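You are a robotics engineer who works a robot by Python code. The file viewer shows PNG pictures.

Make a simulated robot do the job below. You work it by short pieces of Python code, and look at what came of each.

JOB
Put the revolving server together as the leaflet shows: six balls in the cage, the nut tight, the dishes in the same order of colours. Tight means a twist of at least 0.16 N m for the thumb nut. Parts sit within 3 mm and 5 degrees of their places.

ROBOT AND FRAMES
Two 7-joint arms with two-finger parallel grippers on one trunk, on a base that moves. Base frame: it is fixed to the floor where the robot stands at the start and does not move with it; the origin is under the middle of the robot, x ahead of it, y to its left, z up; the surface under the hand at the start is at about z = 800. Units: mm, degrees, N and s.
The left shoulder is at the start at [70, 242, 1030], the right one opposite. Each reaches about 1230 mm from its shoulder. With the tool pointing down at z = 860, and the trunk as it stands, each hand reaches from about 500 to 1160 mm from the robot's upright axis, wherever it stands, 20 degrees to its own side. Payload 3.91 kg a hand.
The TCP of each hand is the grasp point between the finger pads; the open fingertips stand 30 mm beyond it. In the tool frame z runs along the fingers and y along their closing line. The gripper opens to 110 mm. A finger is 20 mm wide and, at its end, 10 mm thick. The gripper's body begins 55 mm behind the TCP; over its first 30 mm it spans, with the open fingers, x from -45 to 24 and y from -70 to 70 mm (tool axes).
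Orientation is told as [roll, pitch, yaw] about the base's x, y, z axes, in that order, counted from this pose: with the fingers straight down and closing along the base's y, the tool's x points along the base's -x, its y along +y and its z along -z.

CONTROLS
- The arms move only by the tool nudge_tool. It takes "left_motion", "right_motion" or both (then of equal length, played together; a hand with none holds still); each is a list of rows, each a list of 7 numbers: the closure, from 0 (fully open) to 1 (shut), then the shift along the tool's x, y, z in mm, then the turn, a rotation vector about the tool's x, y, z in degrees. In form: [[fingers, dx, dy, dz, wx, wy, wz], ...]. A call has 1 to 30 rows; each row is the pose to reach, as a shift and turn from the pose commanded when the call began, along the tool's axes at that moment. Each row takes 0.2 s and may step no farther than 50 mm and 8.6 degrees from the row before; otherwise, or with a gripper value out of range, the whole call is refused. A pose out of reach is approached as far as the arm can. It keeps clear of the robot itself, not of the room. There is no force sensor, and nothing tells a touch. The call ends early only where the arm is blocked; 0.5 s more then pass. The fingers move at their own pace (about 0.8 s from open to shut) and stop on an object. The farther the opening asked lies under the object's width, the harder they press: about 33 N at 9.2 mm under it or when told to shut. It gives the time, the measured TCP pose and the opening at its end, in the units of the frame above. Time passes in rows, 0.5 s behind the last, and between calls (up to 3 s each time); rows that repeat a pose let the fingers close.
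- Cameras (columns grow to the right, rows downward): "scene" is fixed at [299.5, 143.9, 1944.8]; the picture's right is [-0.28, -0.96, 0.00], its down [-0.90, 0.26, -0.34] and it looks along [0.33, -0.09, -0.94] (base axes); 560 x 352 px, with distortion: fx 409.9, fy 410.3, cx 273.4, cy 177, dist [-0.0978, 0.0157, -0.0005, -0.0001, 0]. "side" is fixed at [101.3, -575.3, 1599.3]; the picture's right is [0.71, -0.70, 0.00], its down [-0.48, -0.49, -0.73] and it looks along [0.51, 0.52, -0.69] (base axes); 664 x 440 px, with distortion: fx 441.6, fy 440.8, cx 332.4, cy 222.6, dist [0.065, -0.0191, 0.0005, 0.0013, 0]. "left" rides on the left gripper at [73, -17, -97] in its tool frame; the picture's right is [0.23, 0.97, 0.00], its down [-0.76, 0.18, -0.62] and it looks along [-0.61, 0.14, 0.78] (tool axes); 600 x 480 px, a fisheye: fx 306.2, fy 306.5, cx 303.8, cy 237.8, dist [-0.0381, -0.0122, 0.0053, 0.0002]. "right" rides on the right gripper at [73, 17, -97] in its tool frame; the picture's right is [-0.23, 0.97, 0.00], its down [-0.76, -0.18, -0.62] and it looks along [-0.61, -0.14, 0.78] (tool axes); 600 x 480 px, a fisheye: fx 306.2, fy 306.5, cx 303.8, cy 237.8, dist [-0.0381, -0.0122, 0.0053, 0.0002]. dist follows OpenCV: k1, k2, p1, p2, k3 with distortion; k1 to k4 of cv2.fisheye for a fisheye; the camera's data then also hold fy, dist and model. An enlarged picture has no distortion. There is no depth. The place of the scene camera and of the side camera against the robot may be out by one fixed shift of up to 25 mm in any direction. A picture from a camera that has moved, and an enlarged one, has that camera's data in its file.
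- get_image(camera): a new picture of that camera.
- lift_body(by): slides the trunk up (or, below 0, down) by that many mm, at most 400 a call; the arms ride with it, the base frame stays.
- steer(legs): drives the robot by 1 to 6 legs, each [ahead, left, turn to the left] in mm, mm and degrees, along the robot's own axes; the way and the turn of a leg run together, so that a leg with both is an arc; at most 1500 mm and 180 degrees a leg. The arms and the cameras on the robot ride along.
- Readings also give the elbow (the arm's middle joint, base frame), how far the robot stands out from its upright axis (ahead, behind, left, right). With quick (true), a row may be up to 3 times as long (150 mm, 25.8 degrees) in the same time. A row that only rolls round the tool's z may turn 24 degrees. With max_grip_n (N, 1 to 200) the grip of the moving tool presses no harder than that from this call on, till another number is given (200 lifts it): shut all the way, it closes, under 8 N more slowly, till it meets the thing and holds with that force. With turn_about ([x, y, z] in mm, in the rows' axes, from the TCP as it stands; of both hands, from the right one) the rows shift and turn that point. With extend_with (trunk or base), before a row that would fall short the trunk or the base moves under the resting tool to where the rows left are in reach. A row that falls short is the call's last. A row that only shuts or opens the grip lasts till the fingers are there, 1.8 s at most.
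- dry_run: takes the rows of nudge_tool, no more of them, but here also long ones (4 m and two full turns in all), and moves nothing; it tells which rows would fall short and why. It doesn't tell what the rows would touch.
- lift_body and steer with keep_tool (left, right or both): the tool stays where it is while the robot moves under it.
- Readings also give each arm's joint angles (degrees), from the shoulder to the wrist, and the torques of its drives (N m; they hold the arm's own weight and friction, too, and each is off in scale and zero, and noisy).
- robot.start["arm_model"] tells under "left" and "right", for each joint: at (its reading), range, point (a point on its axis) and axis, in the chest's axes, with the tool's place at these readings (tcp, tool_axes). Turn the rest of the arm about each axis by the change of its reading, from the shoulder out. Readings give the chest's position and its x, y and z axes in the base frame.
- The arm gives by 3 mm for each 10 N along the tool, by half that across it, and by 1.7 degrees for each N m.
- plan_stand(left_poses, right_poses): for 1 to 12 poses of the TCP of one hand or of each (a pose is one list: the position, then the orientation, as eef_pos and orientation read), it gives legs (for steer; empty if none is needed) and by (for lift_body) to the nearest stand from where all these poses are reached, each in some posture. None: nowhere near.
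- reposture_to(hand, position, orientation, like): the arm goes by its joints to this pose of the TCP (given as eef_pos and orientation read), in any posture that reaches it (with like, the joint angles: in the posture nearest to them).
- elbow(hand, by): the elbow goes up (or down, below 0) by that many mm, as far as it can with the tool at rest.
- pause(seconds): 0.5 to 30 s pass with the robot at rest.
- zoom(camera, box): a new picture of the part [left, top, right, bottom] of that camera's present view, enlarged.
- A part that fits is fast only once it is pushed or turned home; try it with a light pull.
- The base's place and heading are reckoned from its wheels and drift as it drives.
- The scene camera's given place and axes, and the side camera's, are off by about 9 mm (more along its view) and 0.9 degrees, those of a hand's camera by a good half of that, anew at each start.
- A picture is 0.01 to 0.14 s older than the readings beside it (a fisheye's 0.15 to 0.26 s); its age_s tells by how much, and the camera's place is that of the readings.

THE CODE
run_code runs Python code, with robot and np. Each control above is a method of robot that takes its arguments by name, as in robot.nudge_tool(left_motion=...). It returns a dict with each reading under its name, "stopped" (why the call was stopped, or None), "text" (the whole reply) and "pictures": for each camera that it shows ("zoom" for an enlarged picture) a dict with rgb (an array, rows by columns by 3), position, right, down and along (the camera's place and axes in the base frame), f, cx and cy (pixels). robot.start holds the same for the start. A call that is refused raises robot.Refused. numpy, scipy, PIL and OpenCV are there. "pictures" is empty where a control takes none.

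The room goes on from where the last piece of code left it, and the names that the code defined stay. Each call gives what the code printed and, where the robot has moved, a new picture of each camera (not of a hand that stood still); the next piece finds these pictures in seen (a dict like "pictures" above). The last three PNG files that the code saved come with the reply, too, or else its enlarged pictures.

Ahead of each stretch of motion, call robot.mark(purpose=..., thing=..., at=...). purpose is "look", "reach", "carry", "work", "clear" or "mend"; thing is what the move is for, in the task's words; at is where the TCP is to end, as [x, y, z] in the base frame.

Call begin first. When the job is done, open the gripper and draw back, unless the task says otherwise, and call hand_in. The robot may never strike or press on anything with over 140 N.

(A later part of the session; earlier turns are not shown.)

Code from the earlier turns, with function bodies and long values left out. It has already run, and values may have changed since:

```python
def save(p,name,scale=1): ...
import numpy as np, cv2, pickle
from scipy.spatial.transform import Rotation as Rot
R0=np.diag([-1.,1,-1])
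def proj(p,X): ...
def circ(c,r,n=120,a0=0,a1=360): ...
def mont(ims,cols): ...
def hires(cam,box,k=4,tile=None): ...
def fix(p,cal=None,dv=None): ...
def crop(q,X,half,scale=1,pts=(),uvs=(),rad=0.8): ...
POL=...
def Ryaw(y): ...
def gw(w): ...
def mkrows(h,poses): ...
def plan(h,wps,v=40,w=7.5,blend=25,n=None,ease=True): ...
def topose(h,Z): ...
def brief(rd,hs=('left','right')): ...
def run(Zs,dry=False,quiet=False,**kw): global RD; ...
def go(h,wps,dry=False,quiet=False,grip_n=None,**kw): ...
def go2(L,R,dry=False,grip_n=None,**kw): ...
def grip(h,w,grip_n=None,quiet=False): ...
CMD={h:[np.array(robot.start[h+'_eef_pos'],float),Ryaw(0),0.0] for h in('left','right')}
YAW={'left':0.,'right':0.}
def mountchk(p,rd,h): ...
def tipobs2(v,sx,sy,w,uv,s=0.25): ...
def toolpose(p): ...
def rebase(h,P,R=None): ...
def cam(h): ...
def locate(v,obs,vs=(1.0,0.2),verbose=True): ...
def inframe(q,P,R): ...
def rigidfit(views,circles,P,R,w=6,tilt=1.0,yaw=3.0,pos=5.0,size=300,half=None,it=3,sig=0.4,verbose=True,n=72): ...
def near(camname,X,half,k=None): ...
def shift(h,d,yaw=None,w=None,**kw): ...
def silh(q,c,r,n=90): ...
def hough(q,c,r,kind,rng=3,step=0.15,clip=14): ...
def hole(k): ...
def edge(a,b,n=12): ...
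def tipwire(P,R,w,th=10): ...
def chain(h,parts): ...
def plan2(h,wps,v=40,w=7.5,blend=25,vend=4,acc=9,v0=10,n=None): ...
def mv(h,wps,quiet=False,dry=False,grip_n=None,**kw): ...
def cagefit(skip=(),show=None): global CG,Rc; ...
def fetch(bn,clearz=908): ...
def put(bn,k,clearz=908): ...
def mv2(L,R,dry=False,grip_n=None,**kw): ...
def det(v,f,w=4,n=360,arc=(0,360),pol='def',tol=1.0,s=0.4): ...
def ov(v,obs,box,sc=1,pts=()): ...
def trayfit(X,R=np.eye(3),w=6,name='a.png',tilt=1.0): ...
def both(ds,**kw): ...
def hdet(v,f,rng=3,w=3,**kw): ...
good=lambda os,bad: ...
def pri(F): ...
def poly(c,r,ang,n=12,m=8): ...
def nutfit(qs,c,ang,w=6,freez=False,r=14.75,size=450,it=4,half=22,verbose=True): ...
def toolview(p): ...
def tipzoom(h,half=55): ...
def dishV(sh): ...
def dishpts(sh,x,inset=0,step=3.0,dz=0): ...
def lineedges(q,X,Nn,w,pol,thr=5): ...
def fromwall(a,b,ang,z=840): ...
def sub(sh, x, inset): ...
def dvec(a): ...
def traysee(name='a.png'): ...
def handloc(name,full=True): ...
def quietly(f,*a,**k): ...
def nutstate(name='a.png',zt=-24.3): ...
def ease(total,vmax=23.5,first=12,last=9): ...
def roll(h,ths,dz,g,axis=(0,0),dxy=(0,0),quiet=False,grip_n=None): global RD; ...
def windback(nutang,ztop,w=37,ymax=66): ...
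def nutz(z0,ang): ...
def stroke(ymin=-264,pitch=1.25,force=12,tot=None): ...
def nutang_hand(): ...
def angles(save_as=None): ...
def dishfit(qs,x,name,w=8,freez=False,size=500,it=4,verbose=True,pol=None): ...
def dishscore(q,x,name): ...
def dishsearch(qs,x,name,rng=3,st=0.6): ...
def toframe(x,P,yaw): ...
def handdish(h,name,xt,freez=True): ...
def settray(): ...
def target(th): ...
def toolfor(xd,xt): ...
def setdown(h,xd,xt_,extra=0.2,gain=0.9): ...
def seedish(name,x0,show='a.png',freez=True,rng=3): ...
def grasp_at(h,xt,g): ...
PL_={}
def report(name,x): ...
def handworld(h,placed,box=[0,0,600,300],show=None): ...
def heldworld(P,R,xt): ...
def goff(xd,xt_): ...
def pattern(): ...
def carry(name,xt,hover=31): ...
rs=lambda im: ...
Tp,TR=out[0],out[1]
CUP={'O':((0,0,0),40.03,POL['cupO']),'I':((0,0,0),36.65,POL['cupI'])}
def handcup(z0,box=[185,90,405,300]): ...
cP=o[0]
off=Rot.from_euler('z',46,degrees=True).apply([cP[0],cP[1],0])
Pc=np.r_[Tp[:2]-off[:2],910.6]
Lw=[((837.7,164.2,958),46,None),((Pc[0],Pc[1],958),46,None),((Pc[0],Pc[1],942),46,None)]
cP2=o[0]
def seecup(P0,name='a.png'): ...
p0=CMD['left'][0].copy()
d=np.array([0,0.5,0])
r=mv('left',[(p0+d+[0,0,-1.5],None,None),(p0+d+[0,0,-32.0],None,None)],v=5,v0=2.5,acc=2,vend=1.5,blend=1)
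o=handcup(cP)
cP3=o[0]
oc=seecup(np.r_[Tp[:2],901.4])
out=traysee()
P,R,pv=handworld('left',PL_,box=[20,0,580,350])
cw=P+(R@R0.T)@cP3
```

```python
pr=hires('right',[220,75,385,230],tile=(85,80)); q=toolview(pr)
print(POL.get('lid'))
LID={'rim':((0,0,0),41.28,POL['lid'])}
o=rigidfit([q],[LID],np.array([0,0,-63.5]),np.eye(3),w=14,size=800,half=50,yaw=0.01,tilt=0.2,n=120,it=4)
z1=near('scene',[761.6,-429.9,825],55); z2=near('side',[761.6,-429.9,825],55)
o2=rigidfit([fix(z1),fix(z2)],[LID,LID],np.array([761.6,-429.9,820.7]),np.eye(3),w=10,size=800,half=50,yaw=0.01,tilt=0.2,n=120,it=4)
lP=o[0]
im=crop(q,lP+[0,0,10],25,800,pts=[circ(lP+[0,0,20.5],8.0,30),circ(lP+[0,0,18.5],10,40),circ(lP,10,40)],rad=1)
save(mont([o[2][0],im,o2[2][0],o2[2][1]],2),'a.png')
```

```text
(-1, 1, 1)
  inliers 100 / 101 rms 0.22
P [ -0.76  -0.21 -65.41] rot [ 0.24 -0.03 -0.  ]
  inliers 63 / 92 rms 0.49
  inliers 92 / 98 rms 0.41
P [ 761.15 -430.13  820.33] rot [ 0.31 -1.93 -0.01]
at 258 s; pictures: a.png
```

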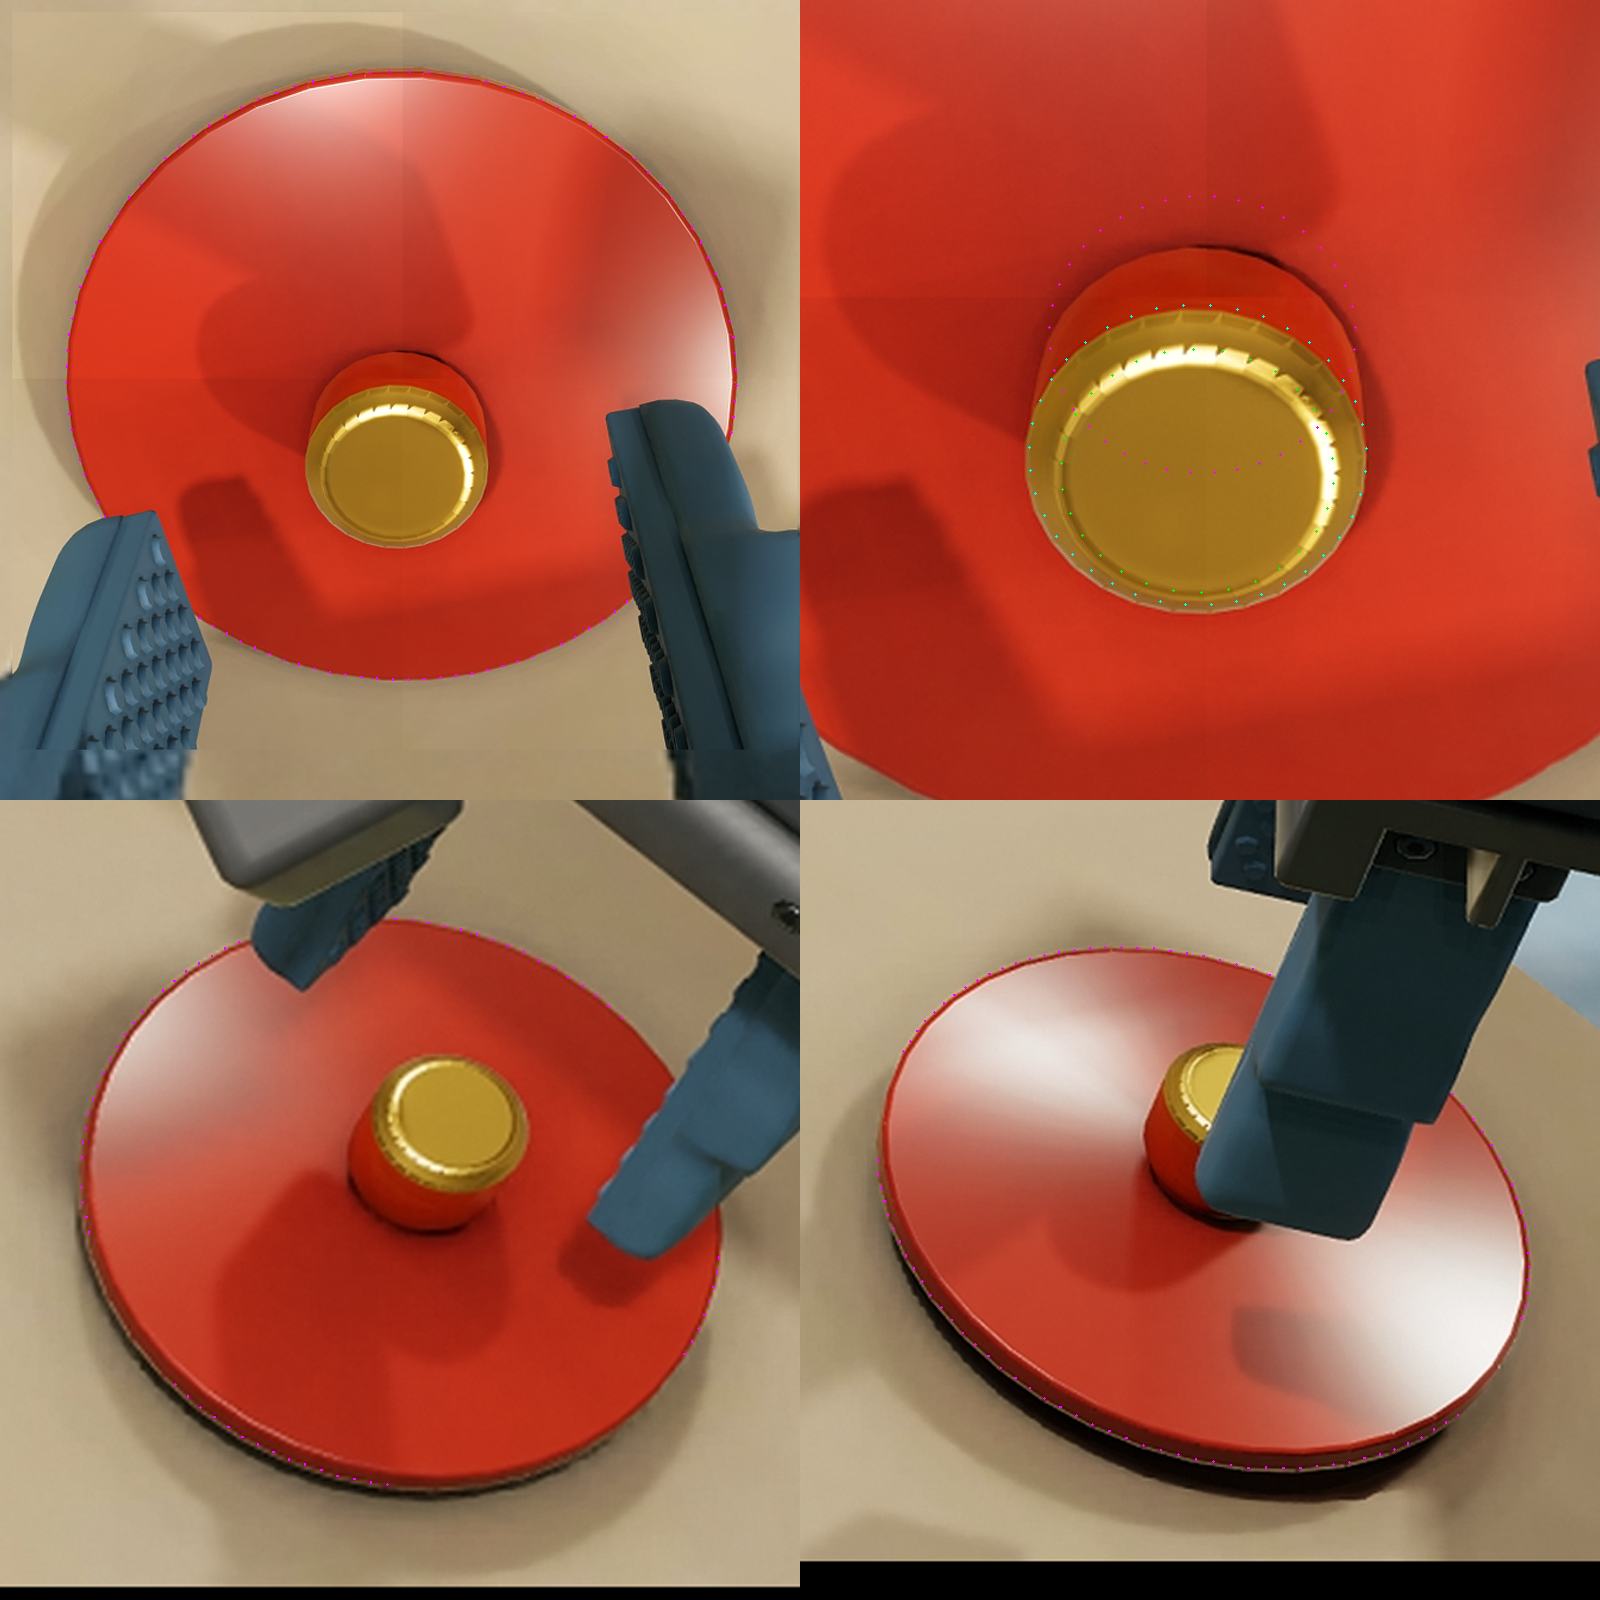

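```python
lW=o2[0].copy()
def scan(q,rgbsum,cands,arc):
    out=[]
    for c,r in cands:
        X=circ(c,r,360); a=np.degrees(np.arctan2(X[:,1]-c[1],X[:,0]-c[0])); m=np.abs((a-arc[0]+180)%360-180)<arc[1]
        u=proj(q,X[m]); out.append(cv2.remap(rgbsum,u[None,:,0].astype(np.float32),u[None,:,1].astype(np.float32),cv2.INTER_LINEAR).mean())
    return np.array(out)
g_=cv2.GaussianBlur(pr['rgb'].astype(np.float32)[...,0],(0,0),0.7)
zs=np.arange(3,12,0.5); print(np.c_[zs,scan(q,g_,[(lP+[-0.0,0,z],10) for z in zs],(170,40))].T)
zz=near('side',[761.6-22,-429.9-8,816],26); qs=fix(zz)
camdir=np.degrees(np.arctan2(*(qs['position'][:2]-lW[:2])[::-1])); print(camdir)
c=np.array([761.5,-430.0,0])
zz=near('side',[761.6,-429.9,820],45); qs=fix(zz)
im=crop(qs,np.array([761.6-12,-429.9-3,817]),42,1200,pts=[circ(c+[0,0,811.7],35.5,90),circ(c+[0,0,817.7],41.3,90),circ(c+[0,0,821.2],41.0,90)],rad=1.2)
im=(255*(im/255.)**0.55).astype(np.uint8)
save(im,'a.png')
```

```text
[[  3.     3.5    4.     4.5    5.     5.5    6.     6.5    7.     7.5    8.     8.5    9.     9.5   10.    10.5   11.    11.5 ]
 [171.81 170.81 169.71 168.34 166.46 163.78 160.52 156.7  151.93 145.22 134.21 119.47 120.51 150.72 170.23 173.74 174.16 173.82]]
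-166.68664636998557
at 258 s; pictures: a.png
```

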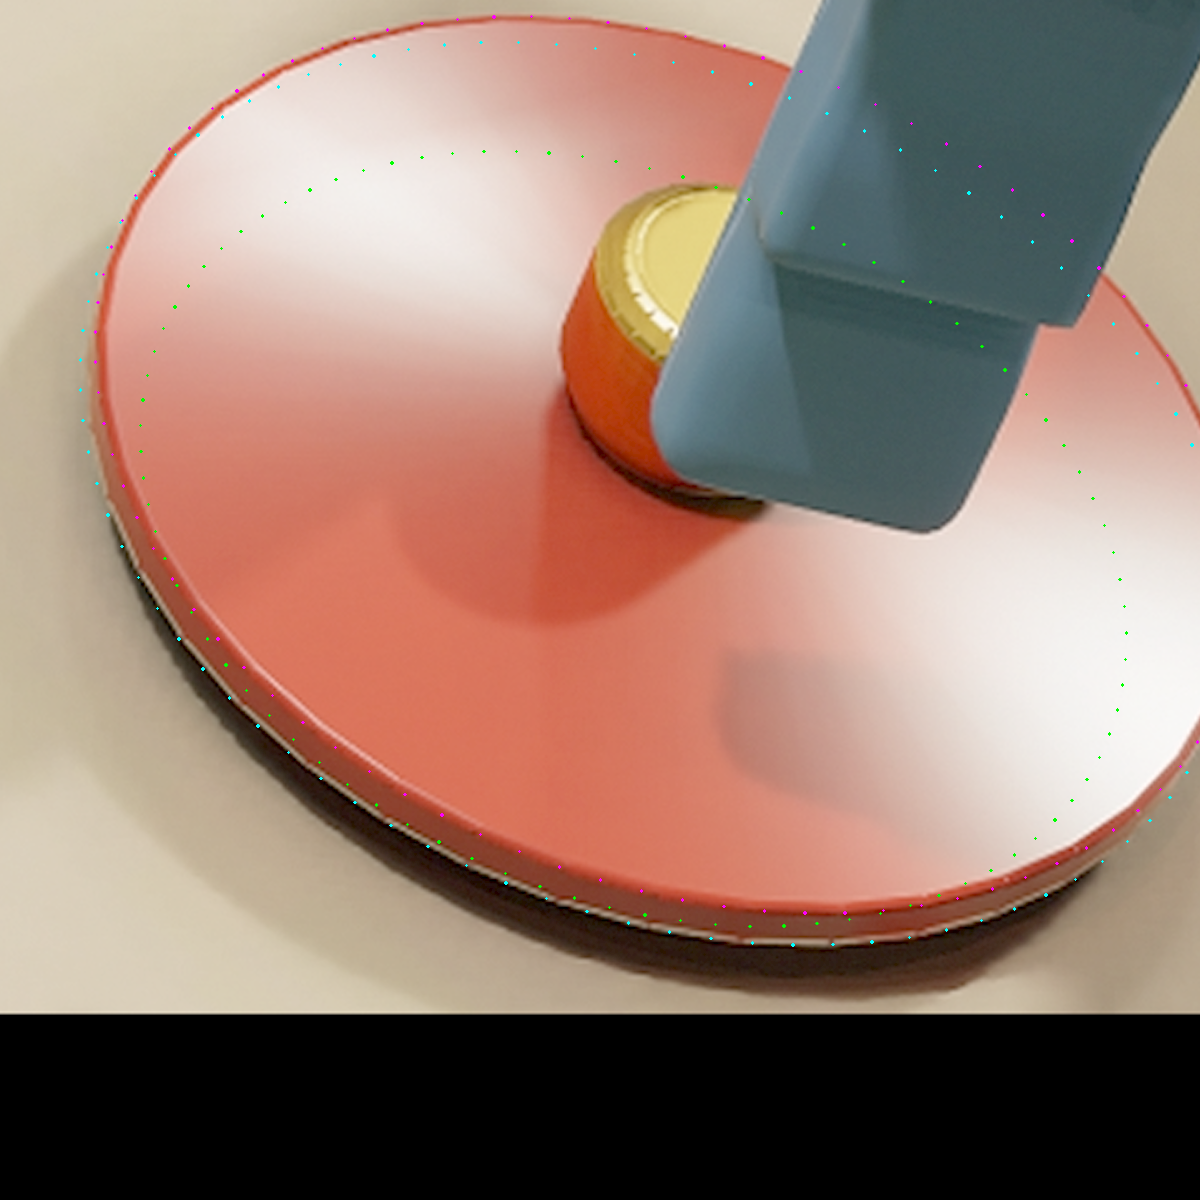

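```python
pl0=CMD['left'][0].copy(); pr0=CMD['right'][0].copy()
dxy=Rot.from_euler('z',YAW['right'],degrees=True).apply([lP[0],lP[1],0])*0.4
pk=pr0+dxy+[0,0,lP[2]+38.8]; print(pk)
Lw=[((pl0[0],pl0[1],975),46,94),((700,330,975),46,94)]
Rw=[(pk,None,None)]
robot.mark(purpose='clear',thing='cup',at=[700,330,975])
r=grip('left',94)
r=mv2(Lw,Rw,dry=True,blend=22,w=8,v=36,v0=6,vend=5); assert 'fall' not in r['text']
robot.mark(purpose='reach',thing='lid (right hand; the left draws back from the cup)',at=list(pk))
r=mv2(Lw,Rw,blend=22,w=8,v=36,v0=6,vend=5)
r=grip('right',0,grip_n=20)
def handlid(P0):
    pr=hires('right',[205,85,400,260],tile=(100,90)); q=toolview(pr)
    return rigidfit([q],[LID],np.array(P0,float),np.eye(3),w=14,size=700,half=50,yaw=0.01,tilt=1,n=120,it=4)
o=handlid([0,0,-38.8]); lP2=o[0]
out=traysee(); Tp,TR=out[0],out[1]; settray()
oc=seecup(np.r_[Tp[:2],901.4]); print('cup',oc[0]-Tp)
save(mont(o[2]+oc[2],3),'a.png')
```

```text
[ 761.38 -429.67  857.39]
left t 258.9 pos [697.   41.2 910.1] ori [0.1, -0.3, 46.2] w 93.4 err [1.09 0.71 0.1 ]
    q [97.9, 34.5, -89.9, 110.7, 97.1, -91.9, 122.5] tq [43.42, -0.02, 20.34, -5.01, 0.29, -0.11, -0.24]
every row is in reach
left t 262.3 pos [699.8 330.8 975.2] ori [0.1, -0.3, 46.2] w 93.4 err [-0.2  0.8  0.2]
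    q [100.5, 60.9, -86.5, 112.1, 99.0, -99.5, 98.3] tq [34.54, -3.53, 19.54, -4.88, 0.19, -0.14, -0.08]
right t 262.3 pos [ 762.  -428.7  857.9] ori [-0.2, 0.1, -61.3] w 44.0 err [0.62 0.97 0.51]
    q [84.3, 63.4, -79.5, 102.4, -91.5, 95.8, -79.9] tq [40.34, 2.39, 15.23, -0.92, 0.34, 0.01, -0.27]
right t 263.9 pos [ 761.8 -429.   858.1] ori [-0.1, -0.1, -61.4] w 19.0 err [0.42 0.67 0.71]
    q [84.2, 63.5, -79.4, 102.6, -91.8, 95.6, -79.9] tq [40.85, 1.41, 15.79, -1.12, 0.4, 0.05, -0.3]
  inliers 93 / 93 rms 0.30
P [  0.59  -0.14 -37.36] rot [0.07 0.19 0.  ]
  inliers 151 / 175 rms 0.31
  inliers 86 / 94 rms 0.24
  inliers 6 / 8 rms 0.48
P [695.63  39.71 849.33] rot [-0.04  0.04 -0.  ]
  inliers 237 / 238 rms 0.22
  inliers 215 / 215 rms 0.24
P [695.82  40.35 901.52] rot [0.03 0.05 0.  ]
cup [ 0.19  0.63 52.19]
at 264 s; pictures: scene, right, left, side
```

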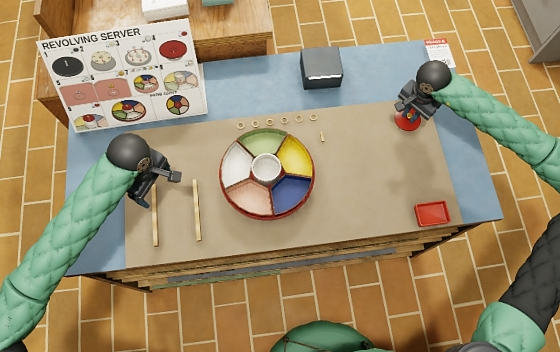

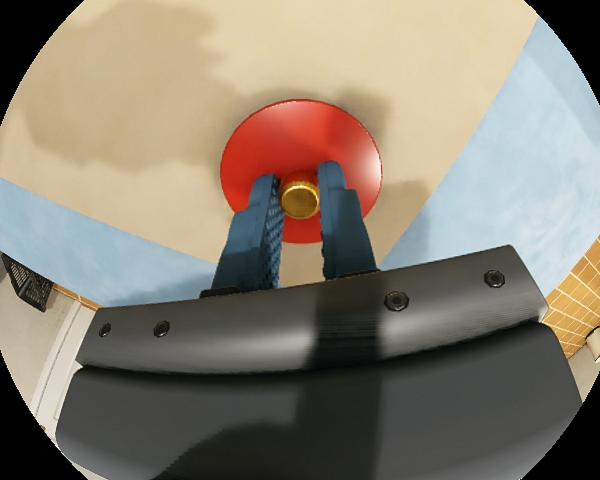

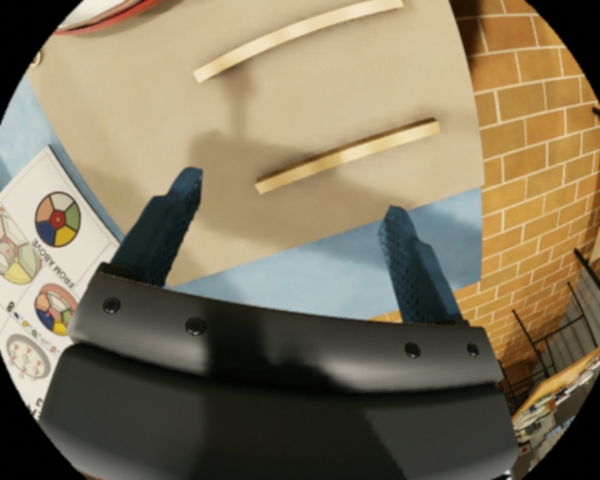

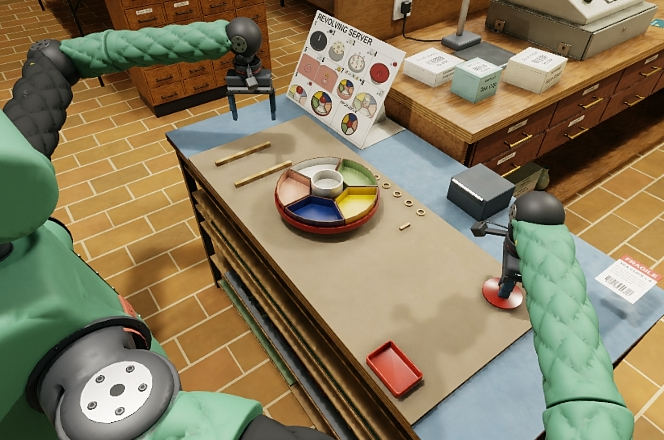

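```python
cupW=oc[0].copy()
yr=YAW['right']; off=Rot.from_euler('z',yr,degrees=True).apply([lP2[0],lP2[1],0])
Pl=np.r_[cupW[:2]-off[:2]-np.array([0.2,-1.3]),941.0]
p0=CMD['right'][0].copy()
Rw=[((p0[0],p0[1],968),yr,None),((Pl[0],Pl[1],968),yr,None),((Pl[0],Pl[1],952),yr,None)]
r=mv('right',Rw,dry=True,blend=[60,8]); assert 'every row is in reach' in r['text']
robot.mark(purpose='carry',thing='lid',at=list(Pl))
r=mv('right',Rw,blend=[60,8],v=36,v0=6,vend=3,w=8)
robot.pause(seconds=0.5)
o=handlid(lP2); lP3=o[0]
P,R,pv=handworld('right',PL_,box=[40,0,560,300])
lw=P+(R@R0.T)@lP3; print('lid by hand cam',lw,lw-cupW)
z1=near('scene',lw,58); z2=near('side',lw-[0,0,5],58)
LID2={'top':((0,0,0.9),41.0,POL['lid'])}
ims=[crop(fix(z),lw-[0,0,5],55,700,pts=[circ(lw+[0,0,0.9],41.0,90),circ(lw+[0,0,-2.6],41.3,90),circ(cupW,40,90)],rad=1) for z in (z1,z2)]
ims.append(crop(fix(pv),lw-[0,0,5],55,700,pts=[circ(cupW,40,90)],rad=1))
save(mont(ims,3),'b.png')
```

```text
every row is in reach
right t 268.9 pos [697.4  40.7 952.7] ori [-0.2, -0.1, -61.4] w 18.9 err [ 1.94 -1.53  0.7 ]
    q [95.8, 25.6, -83.1, 105.6, -82.9, 97.6, -37.8] tq [51.1, -1.66, 15.56, -3.22, 0.38, -0.01, -0.34]
  inliers 91 / 93 rms 0.34
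P [  0.58  -0.15 -37.35] rot [0.08 0.2  0.  ]
dv [-3.86  2.4  -0.67 -0.62 -0.66  0.04] inl 144 / 227 tool [694.36  42.92 952.08] [  0.08  -0.98 -61.26] cmd [695.46  42.23 952.  ] -61.521759613965486
lid by hand cam [694.85  41.81 914.75] [-0.96  1.46 13.23]
at 269 s; pictures: scene, right, side
```

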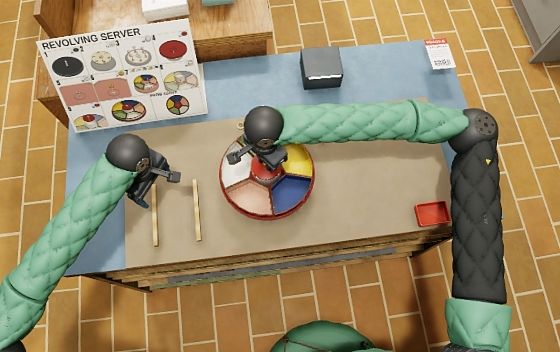

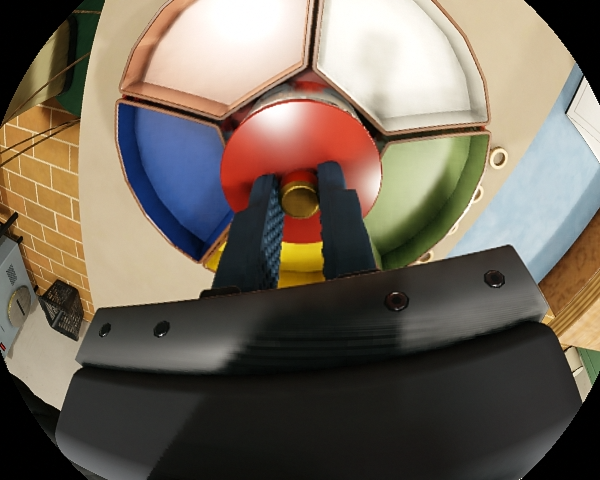

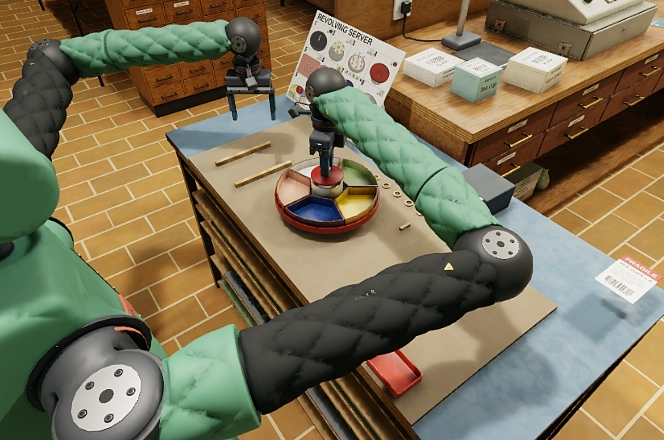

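View /workdir/runs/start0/b.png

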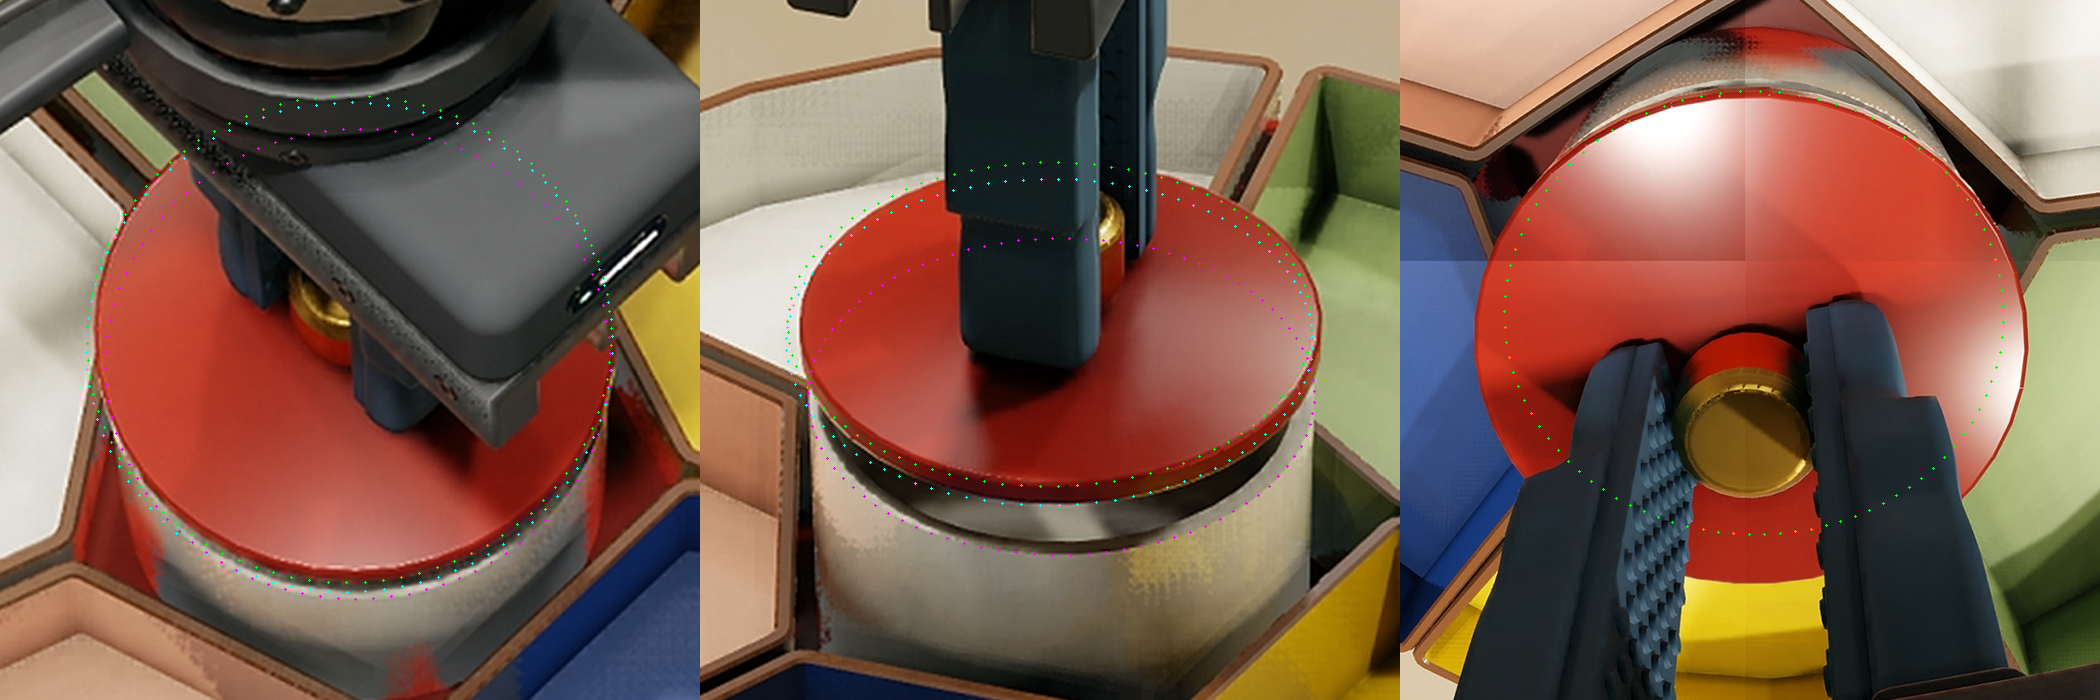

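```python
NP={}
for k in PL_:
    x0=PL_[k].copy(); x0[2]=876.87
    NP[k]=seedish(k,x0,show=None,freez=False); report(k,NP[k])
P,R,pv=handworld('right',NP,box=[100,0,510,300])
lw=P+(R@R0.T)@lP3; print('lid by hand cam',lw,lw-cupW)
```

```text
salmon [695.17  40.39 876.87 136.31] med 0.18 inl 176 / 183
salmon angle 136.31 radial 0.80 side -0.17 height 27.54
white [695.98  39.7  876.87  64.15] med 0.09 inl 133 / 141
white angle 64.15 radial 0.14 side -0.32 height 27.54
green [697.61  38.6  876.87  -8.17] med 0.30 inl 63 / 88
green angle -8.17 radial 2.12 side -0.82 height 27.54
yellow [695.84  39.51 876.87 -80.04] med 0.19 inl 135 / 139
yellow angle -80.04 radial 0.24 side 0.17 height 27.54
blue [ 694.41   40.    876.87 -150.88] med 0.19 inl 176 / 183
blue angle -150.88 radial 0.92 side -0.84 height 27.54
dv [-0.73 -0.97  0.37  0.01  0.07 -0.05] inl 270 / 328 tool [696.15  40.57 952.08] [ -0.26  -0.08 -61.35] cmd [695.46  42.23 952.  ] -61.521759613965486
lid by hand cam [696.17  39.87 914.74] [ 0.35 -0.48 13.21]
at 269 s; pictures: 964_zoom.png, 965_zoom.png, 966_zoom.png
```

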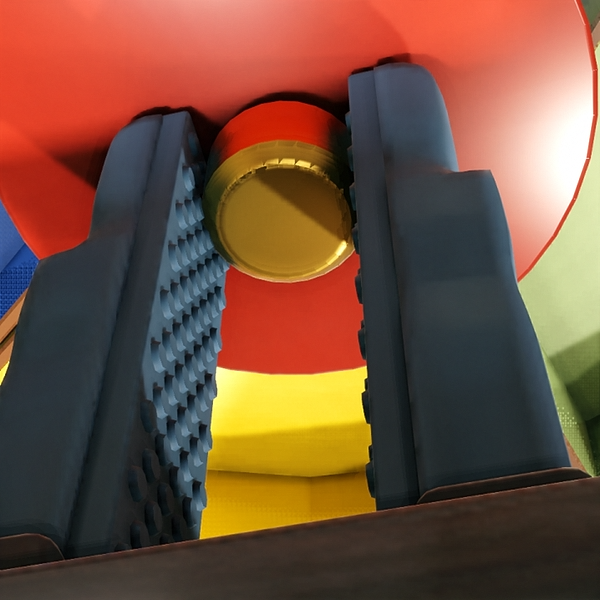

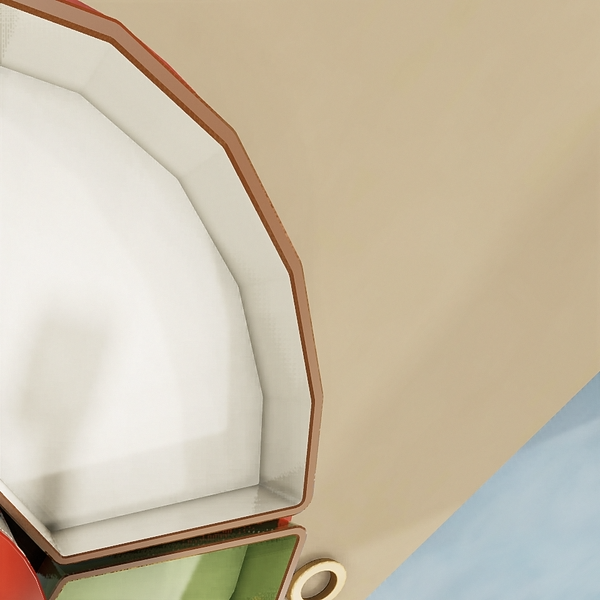

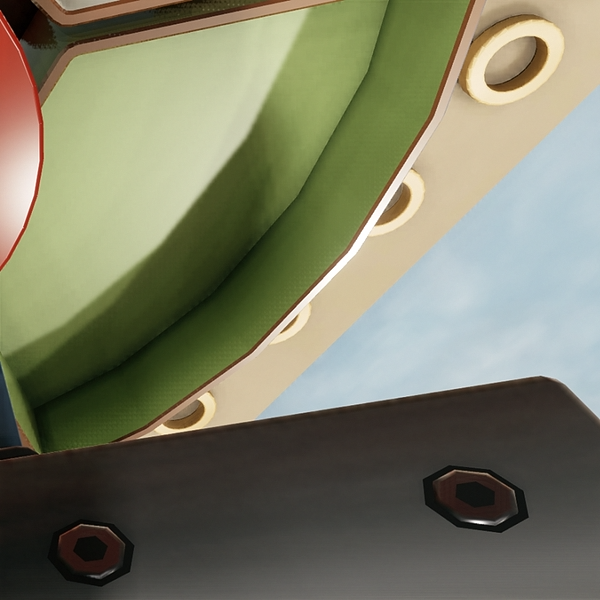

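```python
PL_=NP
z1=near('scene',lw,58); z2=near('side',lw-[0,0,5],58)
ims=[crop(fix(z),lw-[0,0,5],48,900,pts=[circ(lw+[0,0,0.9],41.0,90),circ(lw+[0,0,-2.6],41.3,90),circ(cupW,40,90)],rad=1) for z in (z1,z2)]
save(mont(ims,2),'a.png')
```

```text
at 269 s; pictures: a.png
```

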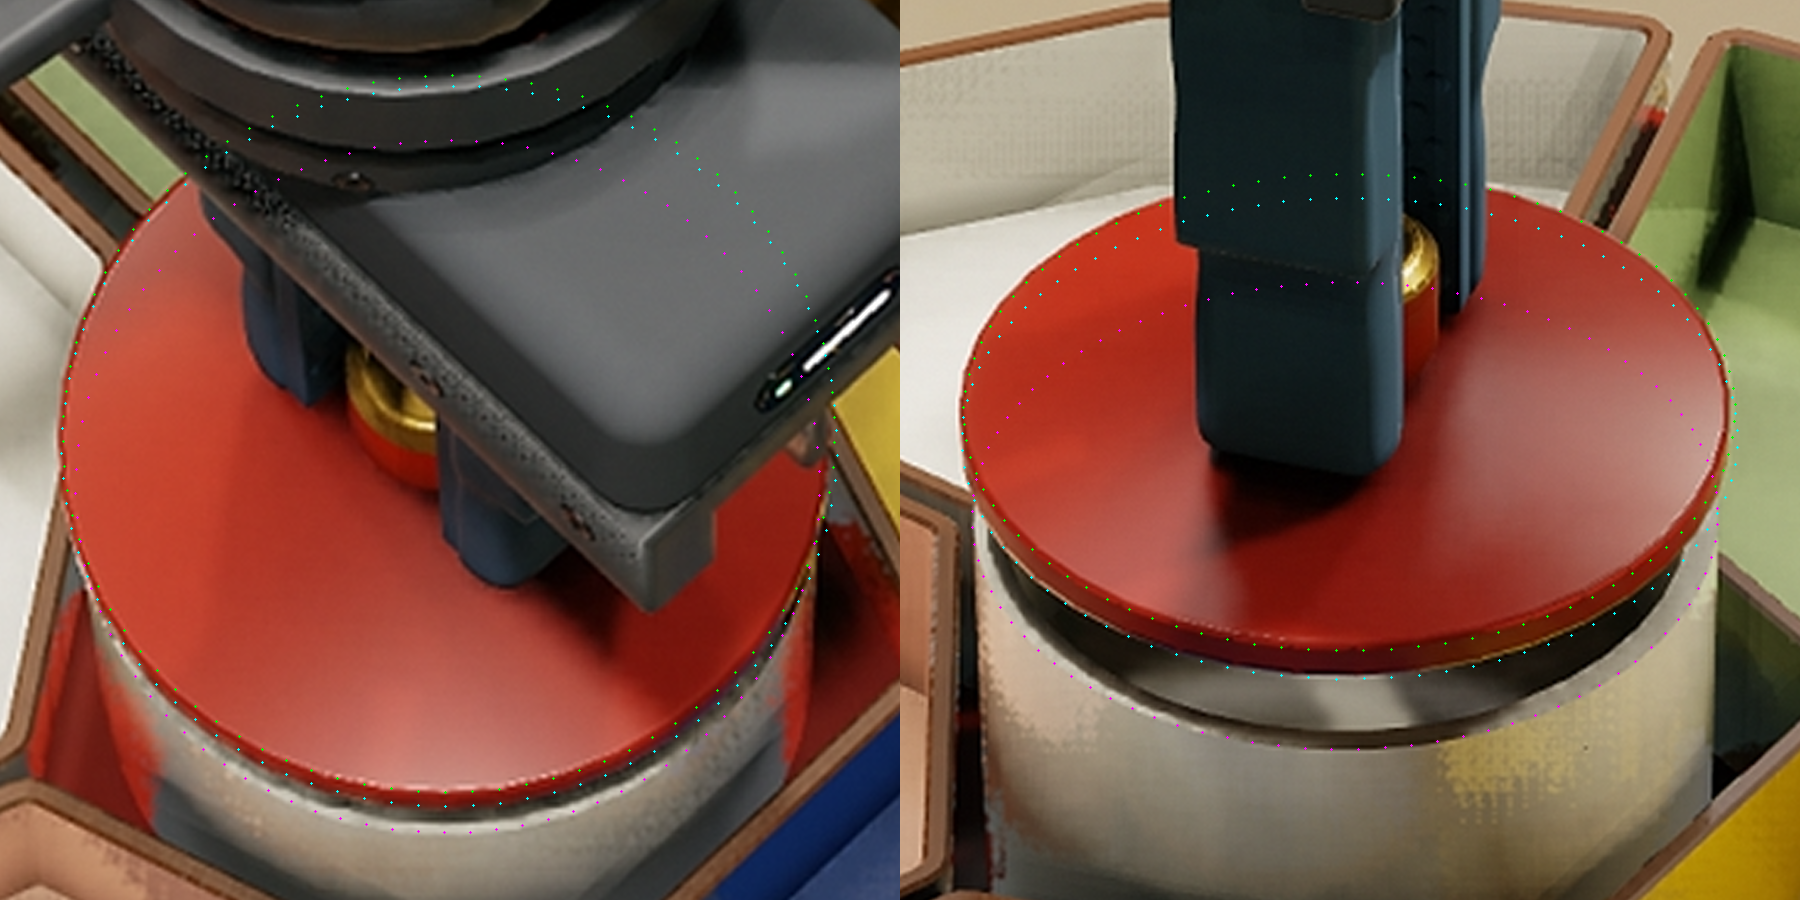

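```python
p0=CMD['right'][0].copy()
r=mv('right',[(p0+[0,0,-11.6],None,None)],v=3,v0=2,acc=1,vend=1.2)
robot.pause(seconds=0.5)
o=handlid(lP3); lP4=o[0]
P,R,pv=handworld('right',PL_,box=[100,0,510,300])
lw=P+(R@R0.T)@lP4; print('lid by hand cam',lw,lw-cupW)
z1=near('scene',lw,58); z2=near('side',lw-[0,0,5],58)
ims=[crop(fix(z),lw-[0,0,5],48,900,pts=[circ(cupW+[0,0,3.5],41.0,90),circ(cupW,41.3,90)],rad=1) for z in (z1,z2)]
save(mont(ims,2),'a.png')
```

```text
right t 270.9 pos [696.3  41.5 942.6] ori [-0.1, -0.2, -61.4] w 18.9 err [ 0.84 -0.73  2.2 ]
    q [95.1, 25.6, -83.5, 105.8, -83.7, 97.1, -37.8] tq [48.84, -1.71, 13.28, -2.47, 0.33, -0.04, -0.28]
  inliers 92 / 94 rms 0.34
P [  0.61  -0.13 -37.34] rot [0.1  0.19 0.  ]
dv [ 0.19 -1.11 -0.07 -0.09  0.14 -0.05] inl 245 / 287 tool [696.43  40.94 941.36] [ -0.23  -0.11 -61.35] cmd [695.46  42.23 940.4 ] -61.521759613965486
lid by hand cam [696.51  40.21 904.02] [ 0.69 -0.14  2.5 ]
at 271 s; pictures: scene, right, side, a.png
```

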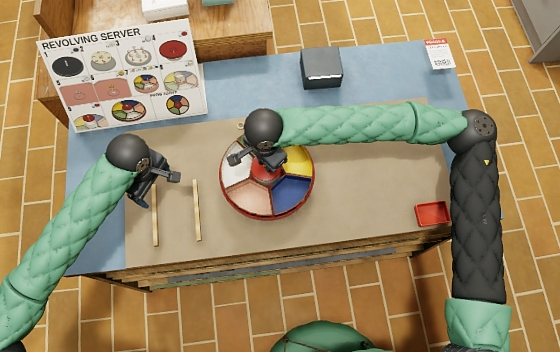

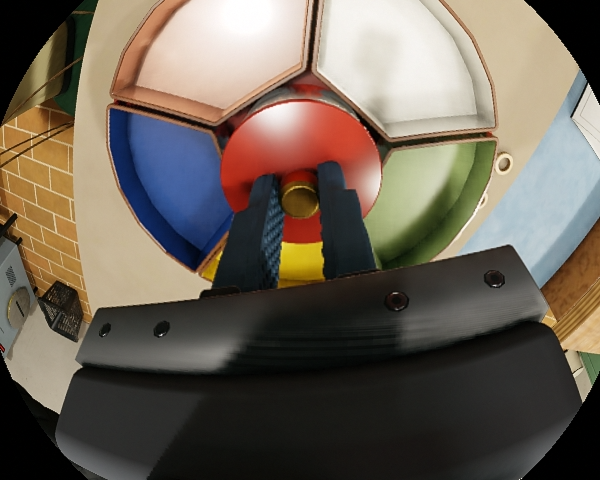

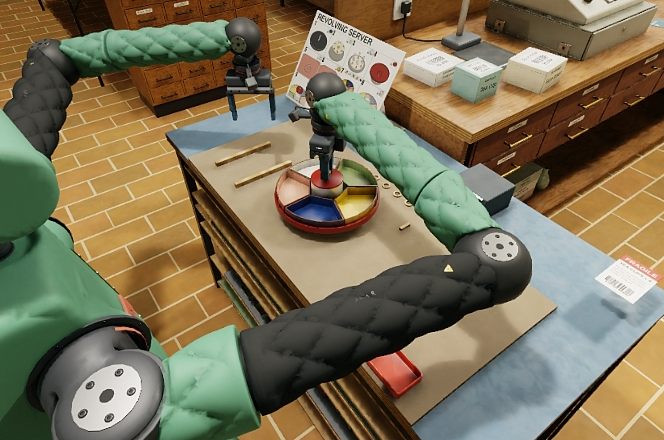

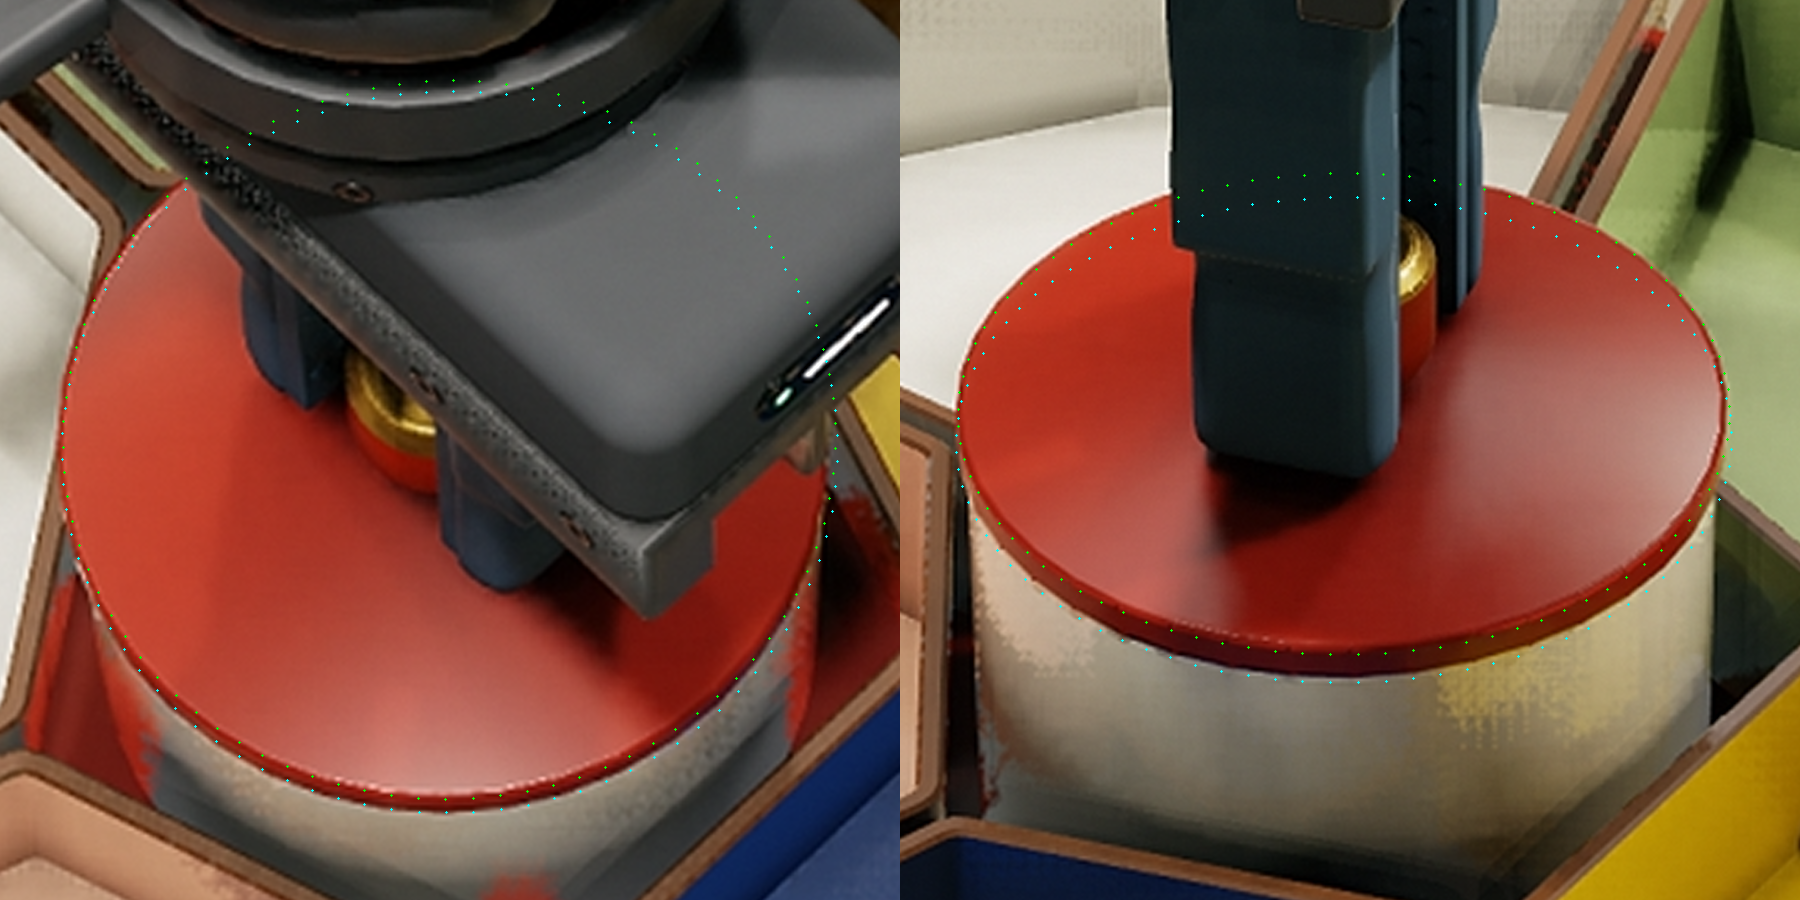

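```python
p0=CMD['right'][0].copy(); yr=YAW['right']
Rw=[((p0[0],p0[1],1000),yr,80),((640,-290,1000),yr,110)]
robot.mark(purpose='clear',thing='lid',at=[640,-290,1000])
r=grip('right',46)
r=mv('right',Rw,dry=True,blend=22); assert 'every row is in reach' in r['text']
r=mv('right',Rw,blend=22,v=36,v0=6,vend=6,w=8)
out=traysee(); Tp,TR=out[0],out[1]; settray()
for k in PL_:
    PL_[k]=seedish(k,PL_[k],show=None); report(k,PL_[k])
ps=hires('scene',[210,118,325,228],k=6,tile=(60,40)); pd=hires('side',[265,145,390,245],k=6,tile=(70,50))
a=ps['rgb'][118*6:228*6,210*6:325*6]; b=pd['rgb'][145*6:245*6,265*6:390*6]
save(mont([cv2.resize(a,None,fx=1.3,fy=1.3,interpolation=cv2.INTER_CUBIC),cv2.resize(b,None,fx=1.3,fy=1.3,interpolation=cv2.INTER_CUBIC)],2),'a.png')
```

```text
right t 272.5 pos [696.7  41.5 939.7] ori [-0.2, -0.2, -61.4] w 46.0 err [ 1.24 -0.73 -0.7 ]
    q [95.0, 25.7, -83.5, 105.8, -83.7, 97.1, -37.8] tq [51.48, -1.81, 15.03, -3.44, 0.39, 0.08, -0.31]
every row is in reach
right t 276.9 pos [ 641.  -290.2  999.8] ori [-0.3, -0.1, -61.5] w 110.2 err [ 1.  -0.2 -0.2]
    q [96.2, 60.3, -76.9, 119.5, -78.3, 104.5, -57.6] tq [37.07, -4.25, 13.05, -4.39, 0.26, -0.01, -0.34]
  inliers 153 / 166 rms 0.33
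  inliers 85 / 91 rms 0.28
  inliers 9 / 10 rms 0.58
P [695.04  39.47 849.36] rot [-0.04  0.09 -0.  ]
salmon [694.45  40.02 876.99 136.29] med 0.19 inl 175 / 183
salmon angle 136.29 radial 0.81 side 0.00 height 27.64
white [695.36  39.49 876.87  64.17] med 0.13 inl 156 / 161
white angle 64.17 radial 0.16 side -0.29 height 27.51
green [697.24  38.5  876.72  -8.13] med 0.23 inl 124 / 141
green angle -8.13 radial 2.32 side -0.65 height 27.36
yellow [695.14  39.25 876.84 -80.01] med 0.10 inl 182 / 183
yellow angle -80.01 radial 0.23 side 0.06 height 27.48
blue [ 693.85   39.78  876.84 -150.85] med 0.22 inl 172 / 183
blue angle -150.85 radial 0.88 side -0.85 height 27.48
at 277 s; pictures: scene, right, side, a.png
```

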